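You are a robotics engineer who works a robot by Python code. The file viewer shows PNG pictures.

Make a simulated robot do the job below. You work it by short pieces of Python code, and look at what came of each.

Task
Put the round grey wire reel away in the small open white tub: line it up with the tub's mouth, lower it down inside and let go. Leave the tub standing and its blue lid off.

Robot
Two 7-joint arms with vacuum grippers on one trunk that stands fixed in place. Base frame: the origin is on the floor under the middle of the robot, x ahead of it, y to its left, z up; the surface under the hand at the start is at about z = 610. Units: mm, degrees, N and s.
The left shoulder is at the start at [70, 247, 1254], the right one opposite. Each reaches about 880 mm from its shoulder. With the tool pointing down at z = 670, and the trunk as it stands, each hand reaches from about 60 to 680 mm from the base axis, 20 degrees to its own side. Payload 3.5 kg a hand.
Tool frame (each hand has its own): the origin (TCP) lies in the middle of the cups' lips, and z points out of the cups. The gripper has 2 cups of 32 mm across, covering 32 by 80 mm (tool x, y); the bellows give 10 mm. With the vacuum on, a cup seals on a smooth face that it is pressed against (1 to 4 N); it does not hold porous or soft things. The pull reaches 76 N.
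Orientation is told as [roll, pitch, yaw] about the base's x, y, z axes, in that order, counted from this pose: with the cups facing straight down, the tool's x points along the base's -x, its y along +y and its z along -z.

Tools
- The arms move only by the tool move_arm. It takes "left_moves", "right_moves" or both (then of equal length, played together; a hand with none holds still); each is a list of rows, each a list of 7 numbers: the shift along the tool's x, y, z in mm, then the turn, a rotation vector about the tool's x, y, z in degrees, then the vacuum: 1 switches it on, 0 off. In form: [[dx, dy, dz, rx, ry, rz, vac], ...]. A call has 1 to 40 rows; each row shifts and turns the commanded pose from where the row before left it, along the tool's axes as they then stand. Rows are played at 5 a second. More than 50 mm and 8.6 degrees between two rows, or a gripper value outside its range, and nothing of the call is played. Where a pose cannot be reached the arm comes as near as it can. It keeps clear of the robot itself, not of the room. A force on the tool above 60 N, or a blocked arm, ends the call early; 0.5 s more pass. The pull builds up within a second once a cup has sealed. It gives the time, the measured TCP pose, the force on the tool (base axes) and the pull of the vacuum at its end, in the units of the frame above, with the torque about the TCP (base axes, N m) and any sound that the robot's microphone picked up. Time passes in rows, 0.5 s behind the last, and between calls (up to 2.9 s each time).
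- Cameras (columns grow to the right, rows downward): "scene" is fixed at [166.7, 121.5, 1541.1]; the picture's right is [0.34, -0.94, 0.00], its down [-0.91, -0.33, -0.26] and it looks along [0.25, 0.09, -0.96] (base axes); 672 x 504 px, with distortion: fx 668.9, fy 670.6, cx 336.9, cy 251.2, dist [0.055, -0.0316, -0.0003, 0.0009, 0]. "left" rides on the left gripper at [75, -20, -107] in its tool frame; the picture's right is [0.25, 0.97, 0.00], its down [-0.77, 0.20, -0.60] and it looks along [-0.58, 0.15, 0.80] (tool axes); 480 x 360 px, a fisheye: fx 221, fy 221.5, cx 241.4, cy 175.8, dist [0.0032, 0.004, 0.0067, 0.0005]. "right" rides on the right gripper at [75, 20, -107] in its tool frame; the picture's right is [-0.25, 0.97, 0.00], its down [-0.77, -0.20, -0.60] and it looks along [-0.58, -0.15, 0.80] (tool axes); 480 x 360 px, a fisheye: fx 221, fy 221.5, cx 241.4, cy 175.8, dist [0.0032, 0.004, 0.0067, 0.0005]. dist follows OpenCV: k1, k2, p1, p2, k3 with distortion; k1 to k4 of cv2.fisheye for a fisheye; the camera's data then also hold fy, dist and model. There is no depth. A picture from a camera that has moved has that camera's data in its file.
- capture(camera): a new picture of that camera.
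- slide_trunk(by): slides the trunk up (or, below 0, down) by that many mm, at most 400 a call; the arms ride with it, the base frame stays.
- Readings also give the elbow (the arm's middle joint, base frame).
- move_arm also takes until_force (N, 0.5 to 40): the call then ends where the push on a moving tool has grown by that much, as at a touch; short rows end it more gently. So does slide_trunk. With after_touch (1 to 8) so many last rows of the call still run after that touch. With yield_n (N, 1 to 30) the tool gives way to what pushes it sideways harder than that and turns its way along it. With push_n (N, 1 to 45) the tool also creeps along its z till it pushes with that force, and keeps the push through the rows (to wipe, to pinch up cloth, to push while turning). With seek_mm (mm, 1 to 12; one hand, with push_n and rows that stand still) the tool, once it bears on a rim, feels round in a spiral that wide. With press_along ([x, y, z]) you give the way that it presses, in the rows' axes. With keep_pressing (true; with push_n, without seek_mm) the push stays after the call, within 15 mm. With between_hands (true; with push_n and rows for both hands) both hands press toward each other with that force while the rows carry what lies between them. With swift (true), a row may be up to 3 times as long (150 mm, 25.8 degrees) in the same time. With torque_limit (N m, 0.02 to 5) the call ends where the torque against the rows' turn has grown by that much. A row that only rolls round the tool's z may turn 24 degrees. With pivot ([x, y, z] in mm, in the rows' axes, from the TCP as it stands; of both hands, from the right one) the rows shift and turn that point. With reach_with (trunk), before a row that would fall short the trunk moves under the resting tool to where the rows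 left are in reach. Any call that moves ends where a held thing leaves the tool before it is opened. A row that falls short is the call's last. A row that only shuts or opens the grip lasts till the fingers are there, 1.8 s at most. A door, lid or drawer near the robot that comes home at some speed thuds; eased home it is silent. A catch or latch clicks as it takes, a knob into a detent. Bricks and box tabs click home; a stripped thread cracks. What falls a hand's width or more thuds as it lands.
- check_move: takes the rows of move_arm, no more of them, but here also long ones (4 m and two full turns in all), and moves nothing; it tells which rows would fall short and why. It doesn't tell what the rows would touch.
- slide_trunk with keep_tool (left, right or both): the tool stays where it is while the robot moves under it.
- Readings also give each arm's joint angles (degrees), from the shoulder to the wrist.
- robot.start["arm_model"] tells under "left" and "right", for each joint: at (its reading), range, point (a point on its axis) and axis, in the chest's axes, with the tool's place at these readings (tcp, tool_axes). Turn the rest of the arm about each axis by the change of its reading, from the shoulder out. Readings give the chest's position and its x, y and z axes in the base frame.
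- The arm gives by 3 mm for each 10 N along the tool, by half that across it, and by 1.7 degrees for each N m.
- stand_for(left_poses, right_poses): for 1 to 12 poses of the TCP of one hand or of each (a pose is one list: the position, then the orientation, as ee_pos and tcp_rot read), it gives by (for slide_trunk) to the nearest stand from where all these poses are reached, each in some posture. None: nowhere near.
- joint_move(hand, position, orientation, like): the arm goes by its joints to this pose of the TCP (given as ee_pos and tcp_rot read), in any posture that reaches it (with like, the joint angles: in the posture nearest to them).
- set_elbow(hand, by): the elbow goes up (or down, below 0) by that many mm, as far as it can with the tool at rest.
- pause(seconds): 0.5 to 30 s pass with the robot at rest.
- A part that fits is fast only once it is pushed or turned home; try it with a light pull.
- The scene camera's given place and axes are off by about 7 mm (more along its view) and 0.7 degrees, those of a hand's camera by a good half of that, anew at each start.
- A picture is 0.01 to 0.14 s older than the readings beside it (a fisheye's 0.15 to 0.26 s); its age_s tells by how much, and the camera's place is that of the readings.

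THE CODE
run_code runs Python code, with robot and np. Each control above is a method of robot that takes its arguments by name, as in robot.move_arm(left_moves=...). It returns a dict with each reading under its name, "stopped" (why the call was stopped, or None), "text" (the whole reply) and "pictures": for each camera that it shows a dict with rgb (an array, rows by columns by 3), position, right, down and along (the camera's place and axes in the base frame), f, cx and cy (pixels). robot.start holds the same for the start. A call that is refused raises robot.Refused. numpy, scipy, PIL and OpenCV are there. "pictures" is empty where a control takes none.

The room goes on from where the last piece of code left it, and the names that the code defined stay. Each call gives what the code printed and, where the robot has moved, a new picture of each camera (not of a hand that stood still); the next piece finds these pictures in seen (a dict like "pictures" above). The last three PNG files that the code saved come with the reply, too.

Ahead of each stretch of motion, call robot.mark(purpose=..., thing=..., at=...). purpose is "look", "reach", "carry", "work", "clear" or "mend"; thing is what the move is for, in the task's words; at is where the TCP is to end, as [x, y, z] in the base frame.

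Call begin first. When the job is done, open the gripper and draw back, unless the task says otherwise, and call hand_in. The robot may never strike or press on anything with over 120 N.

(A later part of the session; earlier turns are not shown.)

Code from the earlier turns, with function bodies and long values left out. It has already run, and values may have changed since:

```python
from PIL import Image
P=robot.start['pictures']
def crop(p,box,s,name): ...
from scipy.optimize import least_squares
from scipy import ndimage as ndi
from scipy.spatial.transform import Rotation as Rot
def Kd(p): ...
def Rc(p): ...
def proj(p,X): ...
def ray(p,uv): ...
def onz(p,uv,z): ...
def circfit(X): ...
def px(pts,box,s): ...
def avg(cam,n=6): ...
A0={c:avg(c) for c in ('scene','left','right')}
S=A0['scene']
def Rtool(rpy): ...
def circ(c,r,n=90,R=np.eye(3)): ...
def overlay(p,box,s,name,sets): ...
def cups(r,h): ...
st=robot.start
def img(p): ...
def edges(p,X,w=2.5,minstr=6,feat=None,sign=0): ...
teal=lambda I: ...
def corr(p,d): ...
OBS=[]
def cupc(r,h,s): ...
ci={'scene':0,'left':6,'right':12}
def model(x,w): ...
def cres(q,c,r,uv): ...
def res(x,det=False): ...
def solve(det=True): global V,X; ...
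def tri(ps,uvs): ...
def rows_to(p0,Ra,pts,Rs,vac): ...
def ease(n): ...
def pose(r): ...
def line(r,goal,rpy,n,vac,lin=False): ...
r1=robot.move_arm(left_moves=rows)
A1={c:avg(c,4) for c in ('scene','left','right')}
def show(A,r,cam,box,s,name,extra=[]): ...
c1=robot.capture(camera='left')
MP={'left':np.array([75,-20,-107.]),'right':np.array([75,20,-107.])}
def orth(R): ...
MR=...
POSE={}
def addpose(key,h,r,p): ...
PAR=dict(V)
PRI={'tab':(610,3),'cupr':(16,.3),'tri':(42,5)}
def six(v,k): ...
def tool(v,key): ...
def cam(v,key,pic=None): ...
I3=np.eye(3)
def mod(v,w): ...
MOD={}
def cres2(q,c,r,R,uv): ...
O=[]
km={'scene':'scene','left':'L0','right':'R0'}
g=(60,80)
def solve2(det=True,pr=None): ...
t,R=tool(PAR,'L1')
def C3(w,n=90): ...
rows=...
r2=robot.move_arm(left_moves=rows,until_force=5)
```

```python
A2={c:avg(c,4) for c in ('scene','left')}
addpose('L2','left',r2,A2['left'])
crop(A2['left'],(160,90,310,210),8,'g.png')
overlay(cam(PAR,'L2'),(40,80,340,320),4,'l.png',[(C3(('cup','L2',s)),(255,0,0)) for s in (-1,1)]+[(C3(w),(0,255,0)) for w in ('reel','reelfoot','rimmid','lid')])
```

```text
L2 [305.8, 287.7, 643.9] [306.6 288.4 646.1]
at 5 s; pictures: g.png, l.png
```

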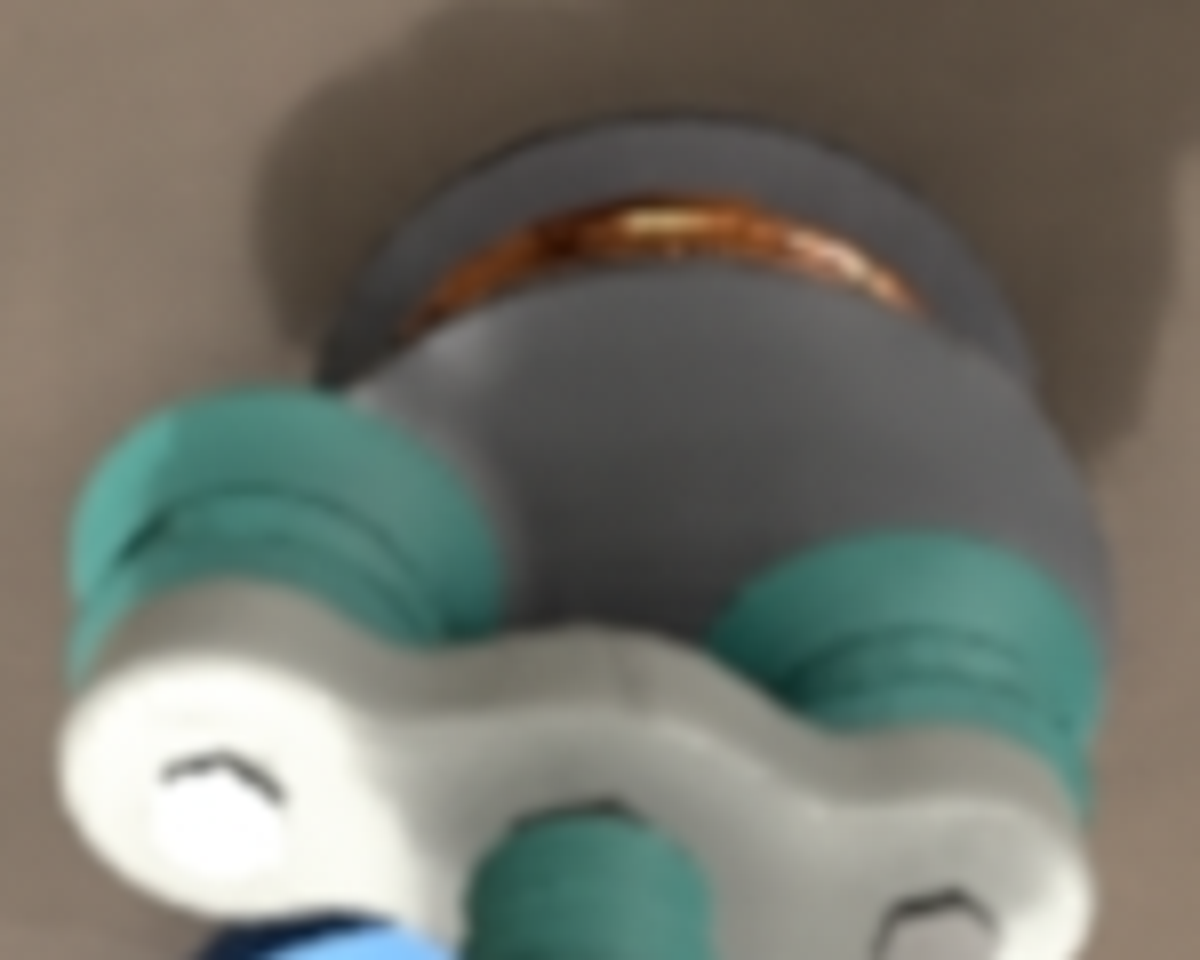

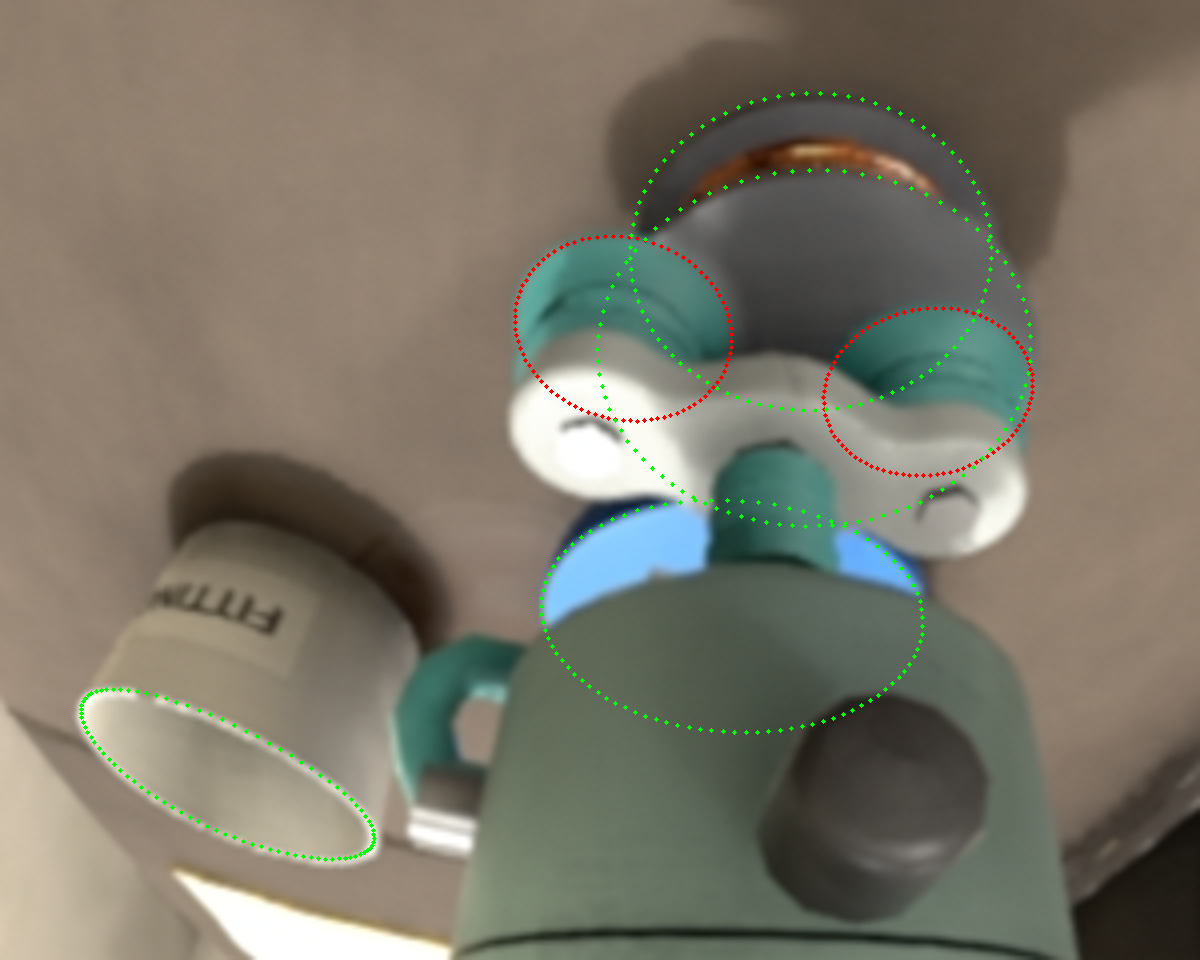

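```python
p,R=POSE['L2'][1],POSE['L2'][2]
end=np.array([455.2,172.0,714.])
B=np.array([p,p+[0,0,120],end+[0,0,55],end])
tt=np.linspace(0,1,400)[:,None]; cur=(1-tt)**3*B[0]+3*(1-tt)**2*tt*B[1]+3*(1-tt)*tt**2*B[2]+tt**3*B[3]
L=np.r_[0,np.cumsum(np.linalg.norm(np.diff(cur,axis=0),axis=1))]
pts=np.array([[np.interp(s*L[-1],L,cur[:,k]) for k in range(3)] for s in ease(14)]); print(pts.round(0))
Rz=Rtool([0,0,0])
rows=rows_to(p,Rz,pts,[Rz]*len(pts),1)
robot.mark(purpose="carry",thing="grey wire reel",at=[455.2,172.0,646.])
r3=robot.move_arm(left_moves=rows); print(r3['text'])
A3={c:avg(c,4) for c in ('scene','right','left')}
addpose('L3','left',r3,A3['left'])
crop(A3['left'],(160,90,310,210),8,'g.png')
overlay(cam(PAR,'L3'),(160,90,310,210),8,'l.png',[(C3(('cup','L3',s)),(255,0,0)) for s in (-1,1)]+[(C3(w),(0,255,0)) for w in ('rimmid','foot')])
crop(A3['right'],(280,10,400,130),8,'r.png')
```

```text
[[306. 288. 649.]
 [307. 287. 659.]
 [310. 285. 675.]
 [317. 280. 694.]
 [329. 271. 713.]
 [345. 258. 729.]
 [365. 242. 740.]
 [387. 225. 746.]
 [408. 209. 748.]
 [427. 194. 745.]
 [442. 182. 738.]
 [452. 175. 727.]
 [455. 172. 718.]
 [455. 172. 714.]]
time_s: 7.9
left_ee_pos: [455.2, 171.5, 714.6]
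left_tcp_rot: [-0.1, 0.1, 0.1]
left_ft_force: [0.6, 0.2, -1.6]
left_ft_torque: [0.28, 0.0, 0.01]
left_pull: 37.9
left_joint angles: [92.5, -11.3, 0.1, 91.8, -0.5, -0.7, 11.3]
left_elbow: [423.2, 180.8, 1237.8]
right_ee_pos: [459.0, 7.8, 966.2]
right_tcp_rot: [0.0, 0.1, 0.0]
right_ft_force: [-0.2, -0.8, -0.2]
right_ft_torque: [0.02, 0.01, 0.03]
right_pull: 0.1
right_joint angles: [127.9, -16.5, 32.7, 103.6, 17.7, -23.2, 25.7]
right_elbow: [349.9, -128.5, 1439.7]
left joints allow a turn about the tool's z of: [190.0, -200.0]
trunk travel left (down, up): [-749.0, 91.0]
chest position: [-0.2, -0.8, 1253.1]
chest axes: [[1.0, 0.0, -0.0002], [0.0, 1.0, 0.0], [0.0002, 0.0, 1.0]]
L3 [455.2, 171.5, 714.6] [456.4 171.6 714.8]
at 8 s; pictures: scene, left, g.png, l.png, r.png
```

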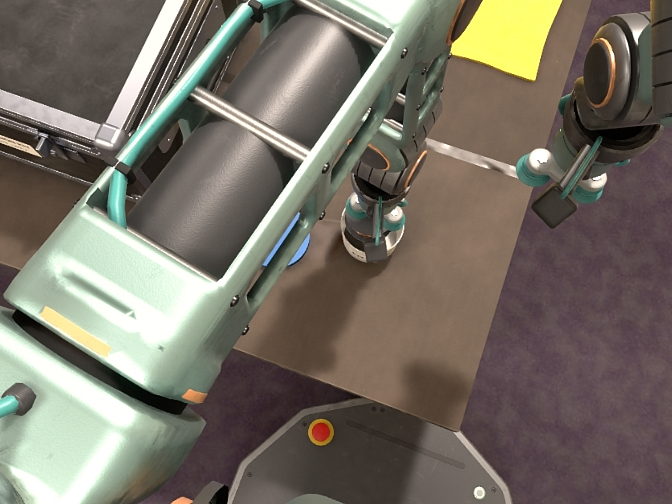

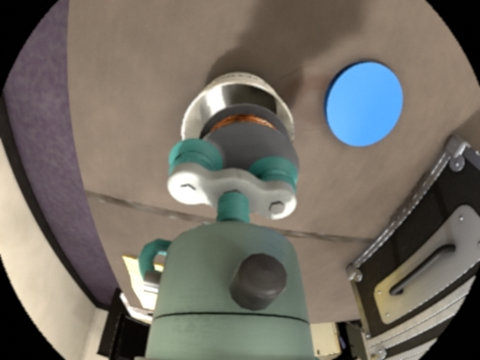

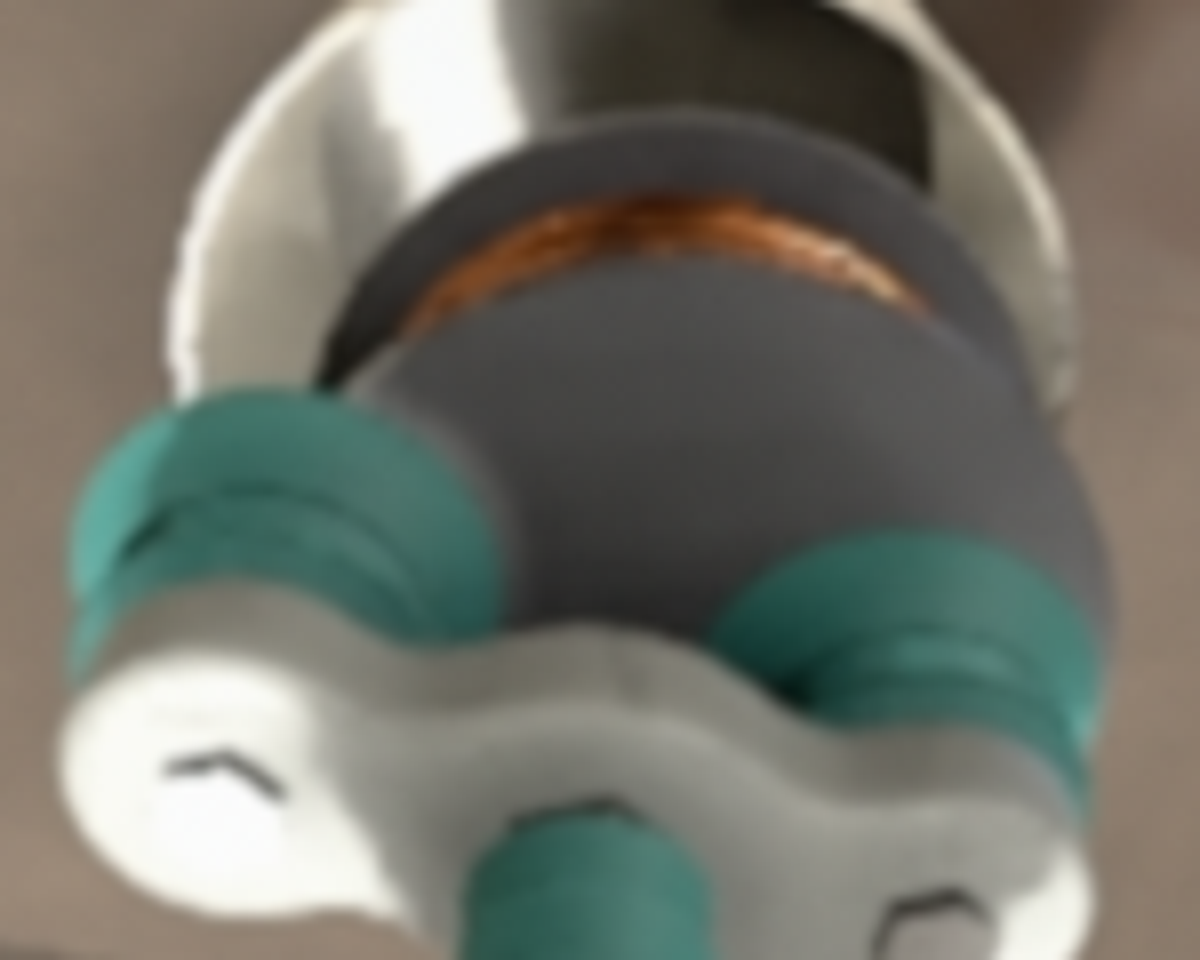

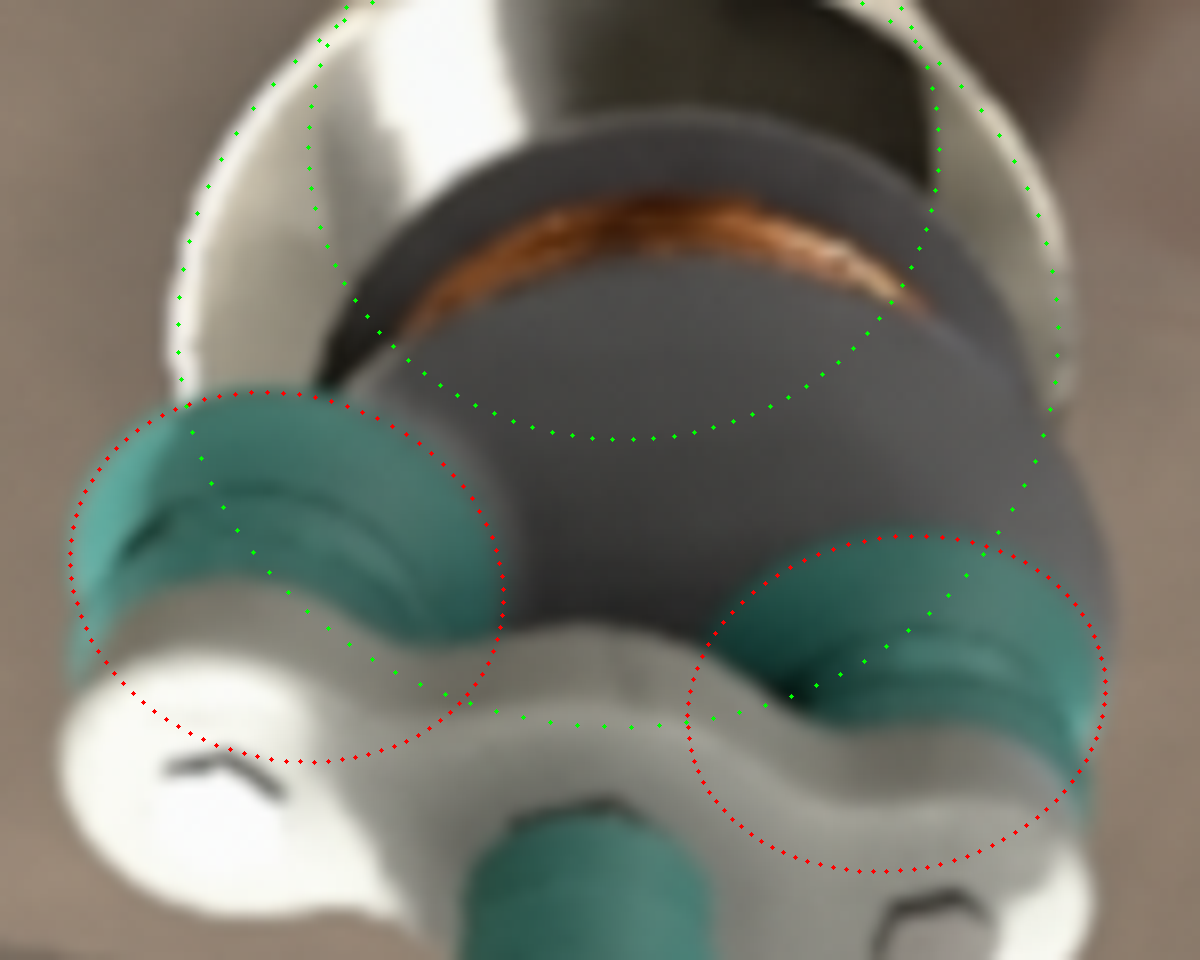

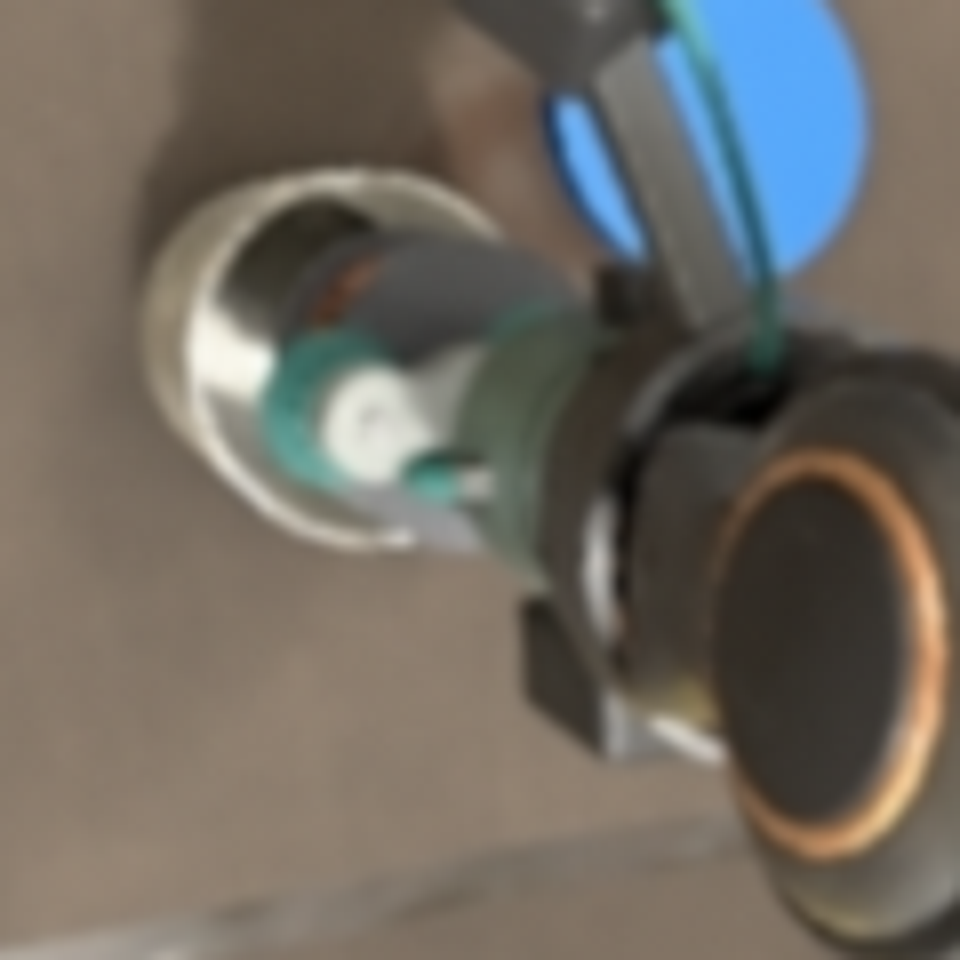

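```python
def ridge(p,Xc,w=2.5):
    uv=proj(p,Xc); t=np.roll(uv,-1,0)-np.roll(uv,1,0); n=np.c_[t[:,1],-t[:,0]]; n/=np.linalg.norm(n,axis=1)[:,None]
    I=ndi.gaussian_filter(img(p).mean(2),.5); s=np.arange(-w,w+.01,.05); out=[];ok=[]
    for u,nn in zip(uv,n):
        q=u+s[:,None]*nn; v=ndi.map_coordinates(I,[q[:,1],q[:,0]],order=3); i=np.argmax(v); out.append(q[i]); ok.append(v[i]-max(v[0],v[-1])>15)
    return np.array(out),np.array(ok)
q=cam(PAR,'L3'); e,ok=ridge(q,C3('rimmid',72)); e3=e[ok&(e[:,1]<137)]; O.append(('L3','rimmid',e3,.4))
e,ok=edges(q,C3('lid',36),sign=-1,feat=lambda I:(I[...,2]/255)**(1/2.2)*255); el=e[ok]; O.append(('L3','lid',el,.7))
q2=cam(PAR,'L2'); e,ok=ridge(q2,C3('rimmid',36)); O.append(('L2','rimmid',e[ok],.5))
PAR.update(hx=0,hy=6.8,hz=0,hbx=0,hby=6.8,hh=32); PRI.update(hz=(0,.7),hh=(33,2),hbx=(0,3),hby=(7,3),hx=(0,3))
def held(v,key,part):
    t,R=tool(v,key)
    c=[v['hx'],v['hy'],v['hz']] if part=='top' else [v['hx'],v['hby'],v['hz']+v['hh']]
    return t+R@c,v['rr'],R
MOD['held']=held
g=(160,90)
O.append(('L3',('held','L3','top'),px([(345,385),(410,340),(490,298),(580,267),(680,253),(780,263),(870,290),(950,333),(1010,385),(1065,460),(1100,535),(1118,610)],g,8),.5))
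O.append(('L3',('held','L3','bot'),px([(315,370),(345,300),(400,228),(470,172),(560,128),(680,107),(790,122),(880,170),(950,230),(1000,300),(1028,370)],g,8),.5))
solve2(False)
t,R=tool(PAR,'L3'); print('tool',t,'rim in tool',R.T@(mod(PAR,'rim')[0]-t))
overlay(cam(PAR,'L3'),(160,60,310,200),8,'l.png',[(C3(('held','L3',s)),(255,0,0)) for s in ('top','bot')]+[(C3(w),(0,255,0)) for w in ('rimmid','floor')]+[(e3,(0,0,255))])
tc=np.array([PAR['tx'],PAR['ty']])
overlay(cam(PAR,'L2'),(50,195,160,305),10,'g.png',[(circ([*tc,z],r,60),(0,255,0)) for z,r in ((PAR['tab'],PAR['fo']),(652,44),(PAR['tz'],44))])
im=A2['left']['f32'][195:305,50:160]; im=np.clip((im-80)*2.5,0,255).astype(np.uint8); Image.fromarray(im).resize((1100,1100),Image.BICUBIC).save('s.png')
```

```text
{'rx': (308.2, 0.6), 'ry': (294.4, 0.5), 'rz': (643.0, 0.9), 'rr': (33.9, 0.1), 'lx': (405.7, 0.6), 'ly': (299.1, 0.5), 'lz': (621.4, 0.9), 'lr': (47.4, 0.1), 'tx': (455.0, 0.6), 'ty': (172.7, 0.5), 'tz': (669.5, 0.8), 'tr': (44.5, 0.1), 'fr': (38.8, 0.3), 'fo': (40.3, 0.3), 'tab': (609.4, 1.0), 'cupr': (16.4, 0.1), 'tri': (43.0, 0.1), 'hx': (-1.1, 0.4), 'hy': (6.6, 0.3), 'hz': (1.6, 0.9), 'hbx': (-0.0, 3.0), 'hby': (6.8, 0.2), 'hh': (31.8, 0.7)}
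scene [-0.24 -6.   -6.26 -0.22 -0.1   0.35]
left [ 4.14  0.73 -1.04 -0.29 -0.25 -0.33]
right [-0.15 -2.86  4.2   0.   -0.45 -0.52]
L0 [ 0.29 -0.43 -0.43  0.04 -0.03 -0.01]
R0 [-0.07  0.99  0.04  0.04 -0.02 -0.02]
L1 [ 0.31 -0.1   0.46 -0.02  0.02  0.03]
L2 [-0.85 -0.03  0.06 -0.01 -0.02 -0.02]
L3 [ 0.12 -0.36 -0.18 -0.01  0.01 -0.01]
tool [455.91238416 171.19772296 714.52177075] rim in tool [ 0.87637936  1.59124543 45.06164177]
at 8 s; pictures: l.png, g.png, s.png
```

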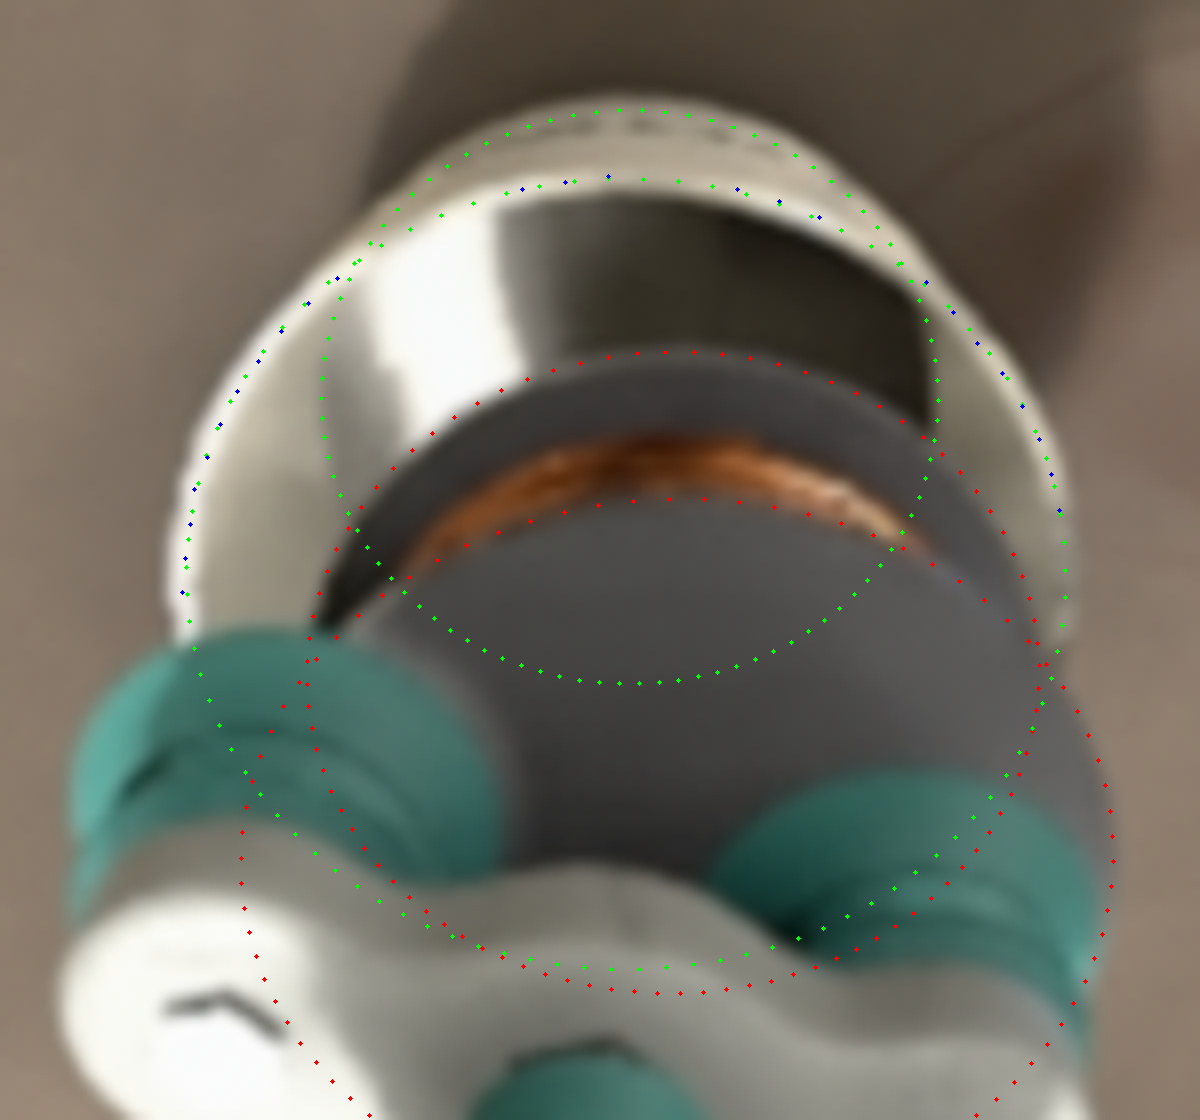

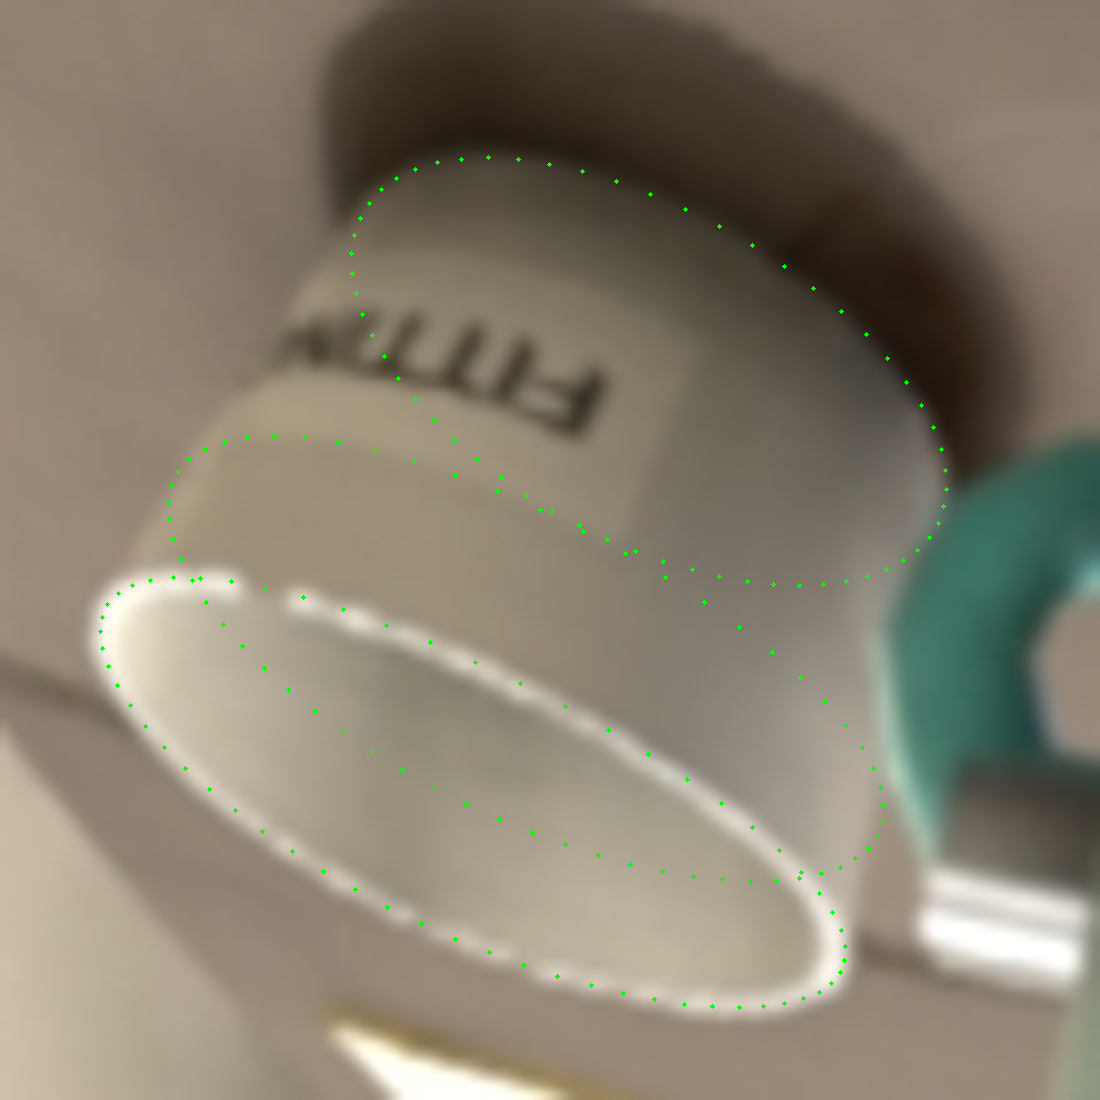

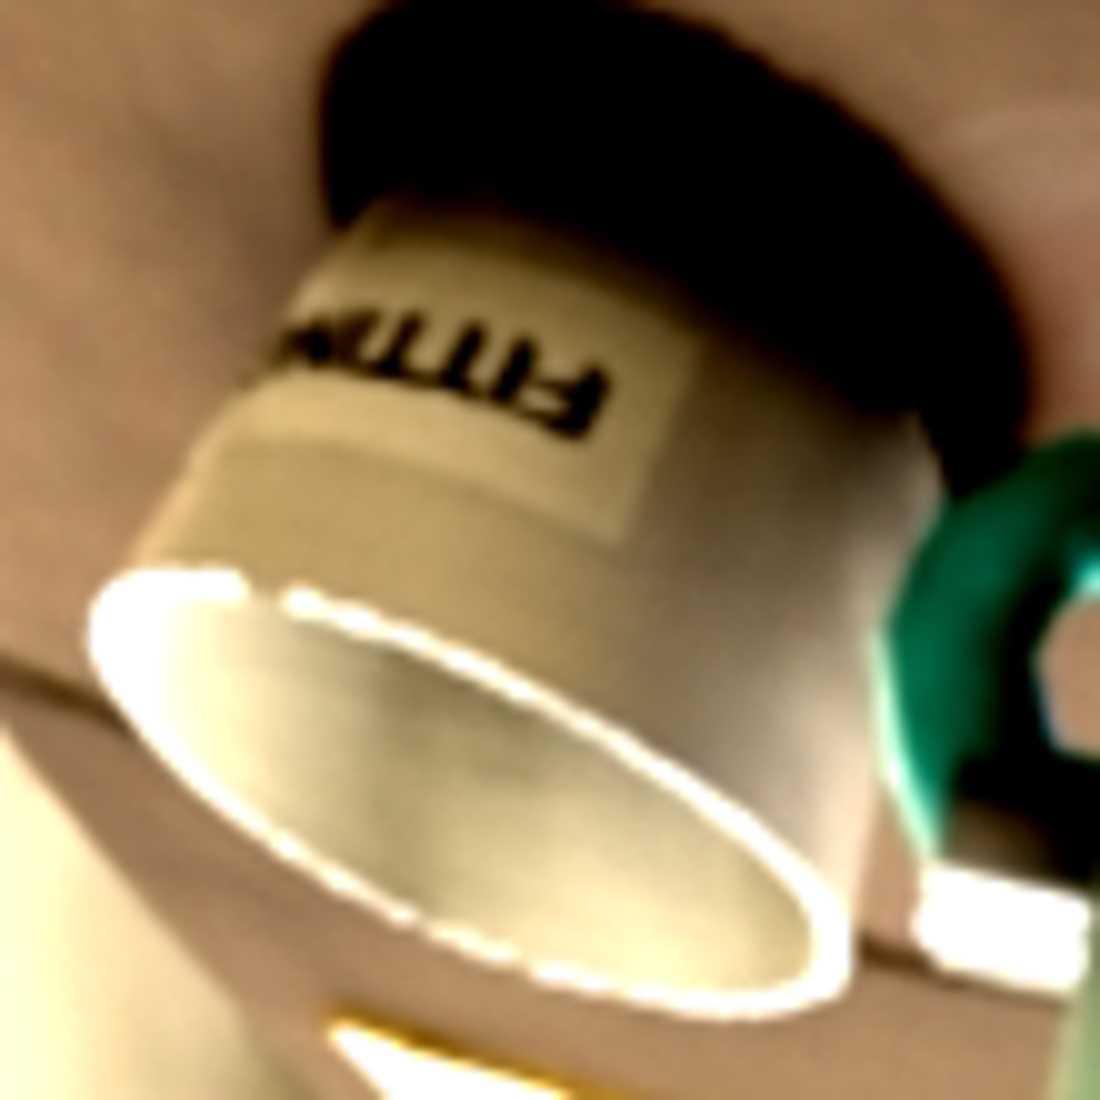

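```python
t,R=tool(PAR,'L3')
tgt=np.array([PAR['tx']-0.7,PAR['ty']-0.3,673.])
n=10; s=np.arange(1,n+1)/n; a=np.minimum(1,s/0.7); a=a*a*(3-2*a)
pts=[np.r_[t[:2]+(tgt[:2]-t[:2])*ai,t[2]+(tgt[2]-t[2])*si] for si,ai in zip(s,a)]
Rs=[Rot.from_euler('x',-6.3*ai,degrees=True).as_matrix()@R for ai in a]
robot.mark(purpose="carry",thing="grey wire reel",at=[float(tgt[0]),float(tgt[1]),649.])
r4=robot.move_arm(left_moves=rows_to(t,R,pts,Rs,1),until_force=3); print(r4['text'])
A4={c:avg(c,4) for c in ('scene','right','left')}
addpose('L4','left',r4,A4['left'])
overlay(cam(PAR,'L4'),(150,75,320,220),7,'l.png',[(C3(('held','L4',s)),(255,0,0)) for s in ('top','bot')]+[(C3(w),(0,255,0)) for w in ('rimmid',)])
crop(A4['right'],(280,10,400,130),8,'r.png')
```

```text
time_s: 10.3
left_ee_pos: [454.0, 172.3, 672.9]
left_tcp_rot: [-6.2, -0.1, 0.0]
left_ft_force: [-0.3, -0.5, -0.6]
left_ft_torque: [0.28, -0.02, 0.0]
left_pull: 37.9
left_joint angles: [85.6, -6.8, -0.5, 85.1, -6.1, 0.3, 6.7]
left_elbow: [421.3, 204.2, 1196.9]
right_ee_pos: [458.9, 7.9, 966.2]
right_tcp_rot: [0.0, 0.1, 0.0]
right_ft_force: [0.0, 0.2, 0.7]
right_ft_torque: [0.02, 0.01, 0.03]
right_pull: 0.1
right_joint angles: [127.9, -16.5, 32.7, 103.6, 17.7, -23.2, 25.7]
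right_elbow: [349.9, -128.5, 1439.7]
left joints allow a turn about the tool's z of: [190.0, -250.0]
trunk travel left (down, up): [-749.0, 91.0]
chest position: [-0.2, -0.7, 1253.1]
chest axes: [[1.0, 0.0, -0.0002], [0.0, 1.0, -0.0001], [0.0002, 0.0001, 1.0]]
L4 [454.0, 172.3, 672.9] [454.4 172.8 673.9]
at 10 s; pictures: scene, left, l.png, r.png
```

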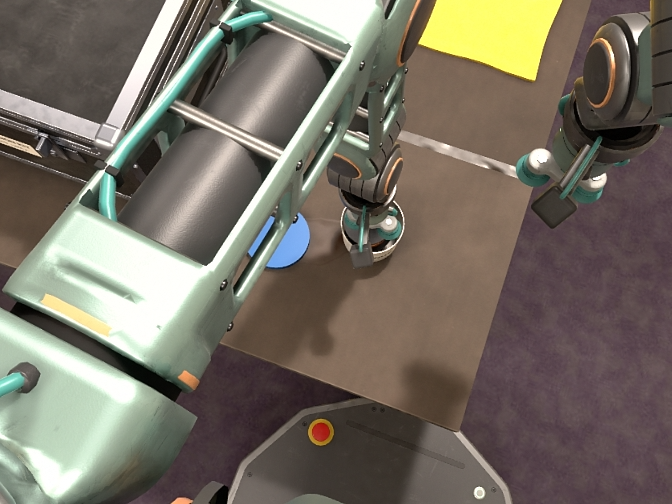

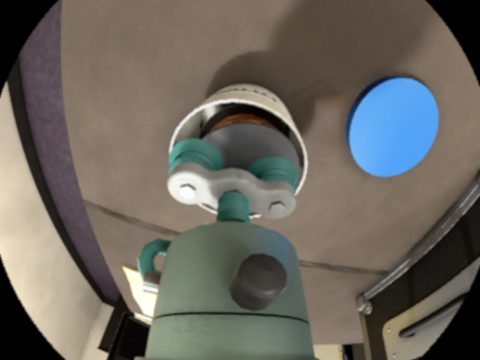

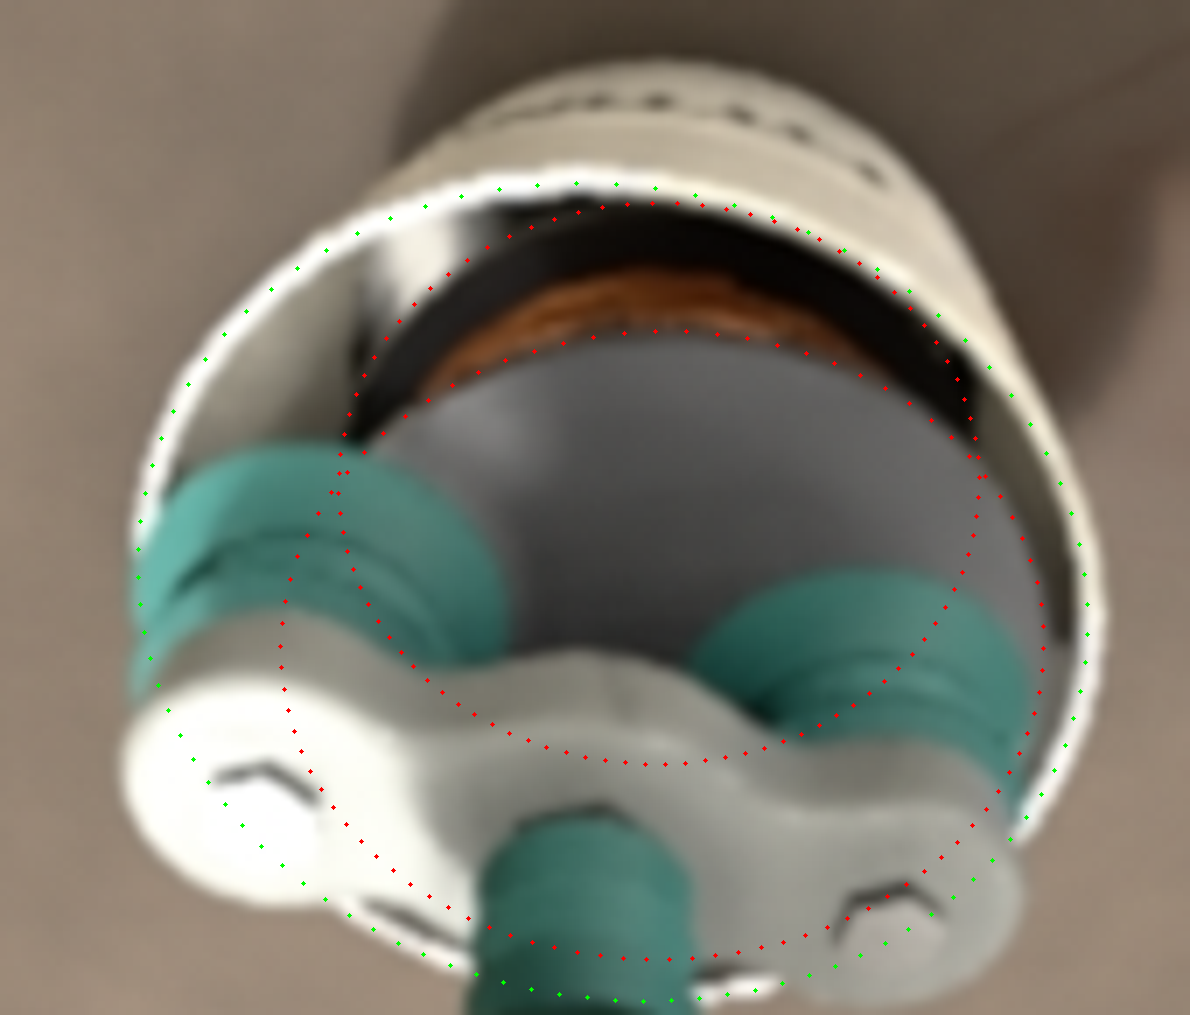

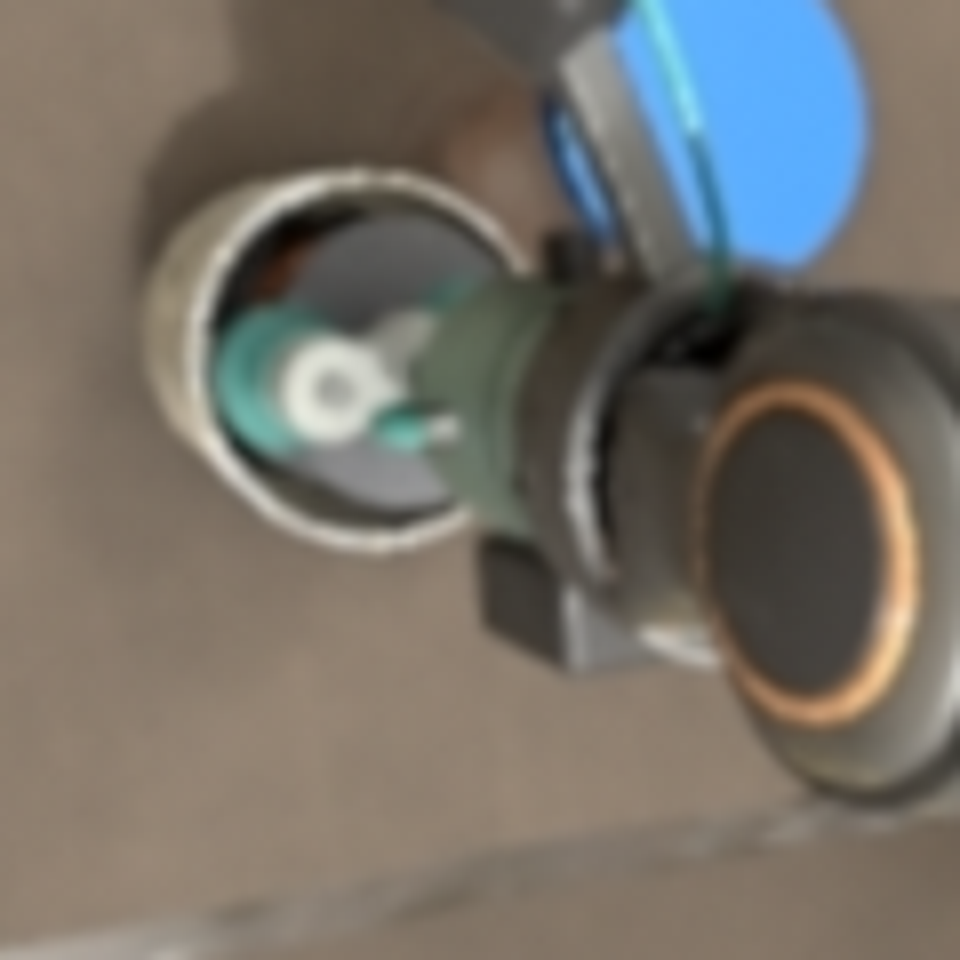

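```python
q=cam(PAR,'L4'); e,ok=ridge(q,C3('rimmid',72),3.); e4=e[ok&((e[:,1]<150)|((e[:,0]>297)&(e[:,1]<190)))]
e4=np.vstack([e4,px([(430,953),(740,989)],(150,75),7)])
O.append(('L4','rimmid',e4,.4)); solve2(False)
t,R=tool(PAR,'L4'); off=mod(PAR,'rim')[0]-t; print('tool',t,'rim - tool',off)
d=np.array([off[0]-0.7,off[1]-0.4]); print(d)
if np.linalg.norm(d)<2:
    zs=np.cumsum([3,4,4,3,3,2,2,1.5,1.5,1.5,1.5,1.5])
    pts=[np.r_[t[:2]+d*min(1,(i+1)/2),t[2]-z] for i,z in enumerate(zs)]
    robot.mark(purpose="carry",thing="grey wire reel",at=[float(pts[-1][0]),float(pts[-1][1]),649.])
    r5=robot.move_arm(left_moves=rows_to(t,R,pts,[R]*len(pts),1),until_force=3); print(r5['text'])
    A5={c:avg(c,3) for c in ('scene','right','left')}
    addpose('L5','left',r5,A5['left'])
    overlay(cam(PAR,'L5'),(140,85,330,250),6,'l.png',[(C3(('held','L5',s)),(255,0,0)) for s in ('top',)]+[(C3(w),(0,255,0)) for w in ('rimmid','foot')])
    crop(A5['right'],(280,10,400,130),8,'r.png')
```

```text
{'rx': (308.0, 0.6), 'ry': (294.5, 0.5), 'rz': (643.0, 0.9), 'rr': (33.9, 0.1), 'lx': (405.5, 0.6), 'ly': (299.3, 0.5), 'lz': (621.3, 0.8), 'lr': (47.4, 0.1), 'tx': (454.9, 0.6), 'ty': (172.9, 0.4), 'tz': (669.3, 0.7), 'tr': (44.5, 0.1), 'fr': (38.7, 0.3), 'fo': (40.3, 0.3), 'tab': (609.3, 0.9), 'cupr': (16.4, 0.1), 'tri': (43.0, 0.1), 'hx': (-1.0, 0.4), 'hy': (6.6, 0.3), 'hz': (1.6, 0.9), 'hbx': (0.0, 3.0), 'hby': (6.8, 0.2), 'hh': (31.8, 0.7)}
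scene [ 0.06 -6.3  -6.06 -0.19 -0.07  0.35]
left [ 4.04  0.8  -1.01 -0.32 -0.3  -0.34]
right [-0.15 -2.81  4.21 -0.02 -0.45 -0.51]
L0 [ 0.3  -0.47 -0.41  0.03 -0.03 -0.01]
R0 [-0.09  1.09 -0.01  0.04 -0.02 -0.02]
L1 [ 0.17 -0.    0.46 -0.02  0.01  0.03]
L2 [-0.94  0.04  0.03 -0.01 -0.02 -0.02]
L3 [ 0.04 -0.22 -0.36 -0.01  0.01 -0.01]
L4 [ 0.29 -0.32  0.25  0.01  0.02 -0.  ]
tool [454.49392681 172.21435889 673.6554875 ] rim - tool [ 0.36026938  0.63983169 -4.35017937]
[-0.33973062  0.23983169]
time_s: 11.6
left_ee_pos: [452.8, 173.7, 666.2]
left_tcp_rot: [-6.6, -0.2, 0.0]
left_ft_force: [0.4, 0.0, -1.2]
left_ft_torque: [0.09, 0.0, -0.01]
left_pull: 37.7
left_joint angles: [84.3, -6.4, -0.6, 83.9, -6.5, 0.4, 6.3]
left_elbow: [420.6, 204.6, 1188.1]
right_ee_pos: [458.9, 7.8, 966.1]
right_tcp_rot: [0.0, 0.1, 0.0]
right_ft_force: [0.2, 0.4, -0.6]
right_ft_torque: [0.01, -0.02, -0.01]
right_pull: 0.0
right_joint angles: [127.9, -16.5, 32.7, 103.6, 17.7, -23.2, 25.7]
right_elbow: [349.9, -128.5, 1439.7]
left joints allow a turn about the tool's z of: [190.0, -250.0]
trunk travel left (down, up): [-749.0, 91.0]
chest position: [-0.2, -0.8, 1253.1]
chest axes: [[1.0, 0.0, -0.0002], [0.0, 1.0, 0.0], [0.0002, 0.0, 1.0]]
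stopped in row 4 (left hand): the force on the tool changed by as much as was asked; the commanded pose now lies on the row's line, as far along as the tool got
L5 [452.8, 173.7, 666.2] [454.7 173.9 666.5]
at 12 s; pictures: scene, left, l.png, r.png
```

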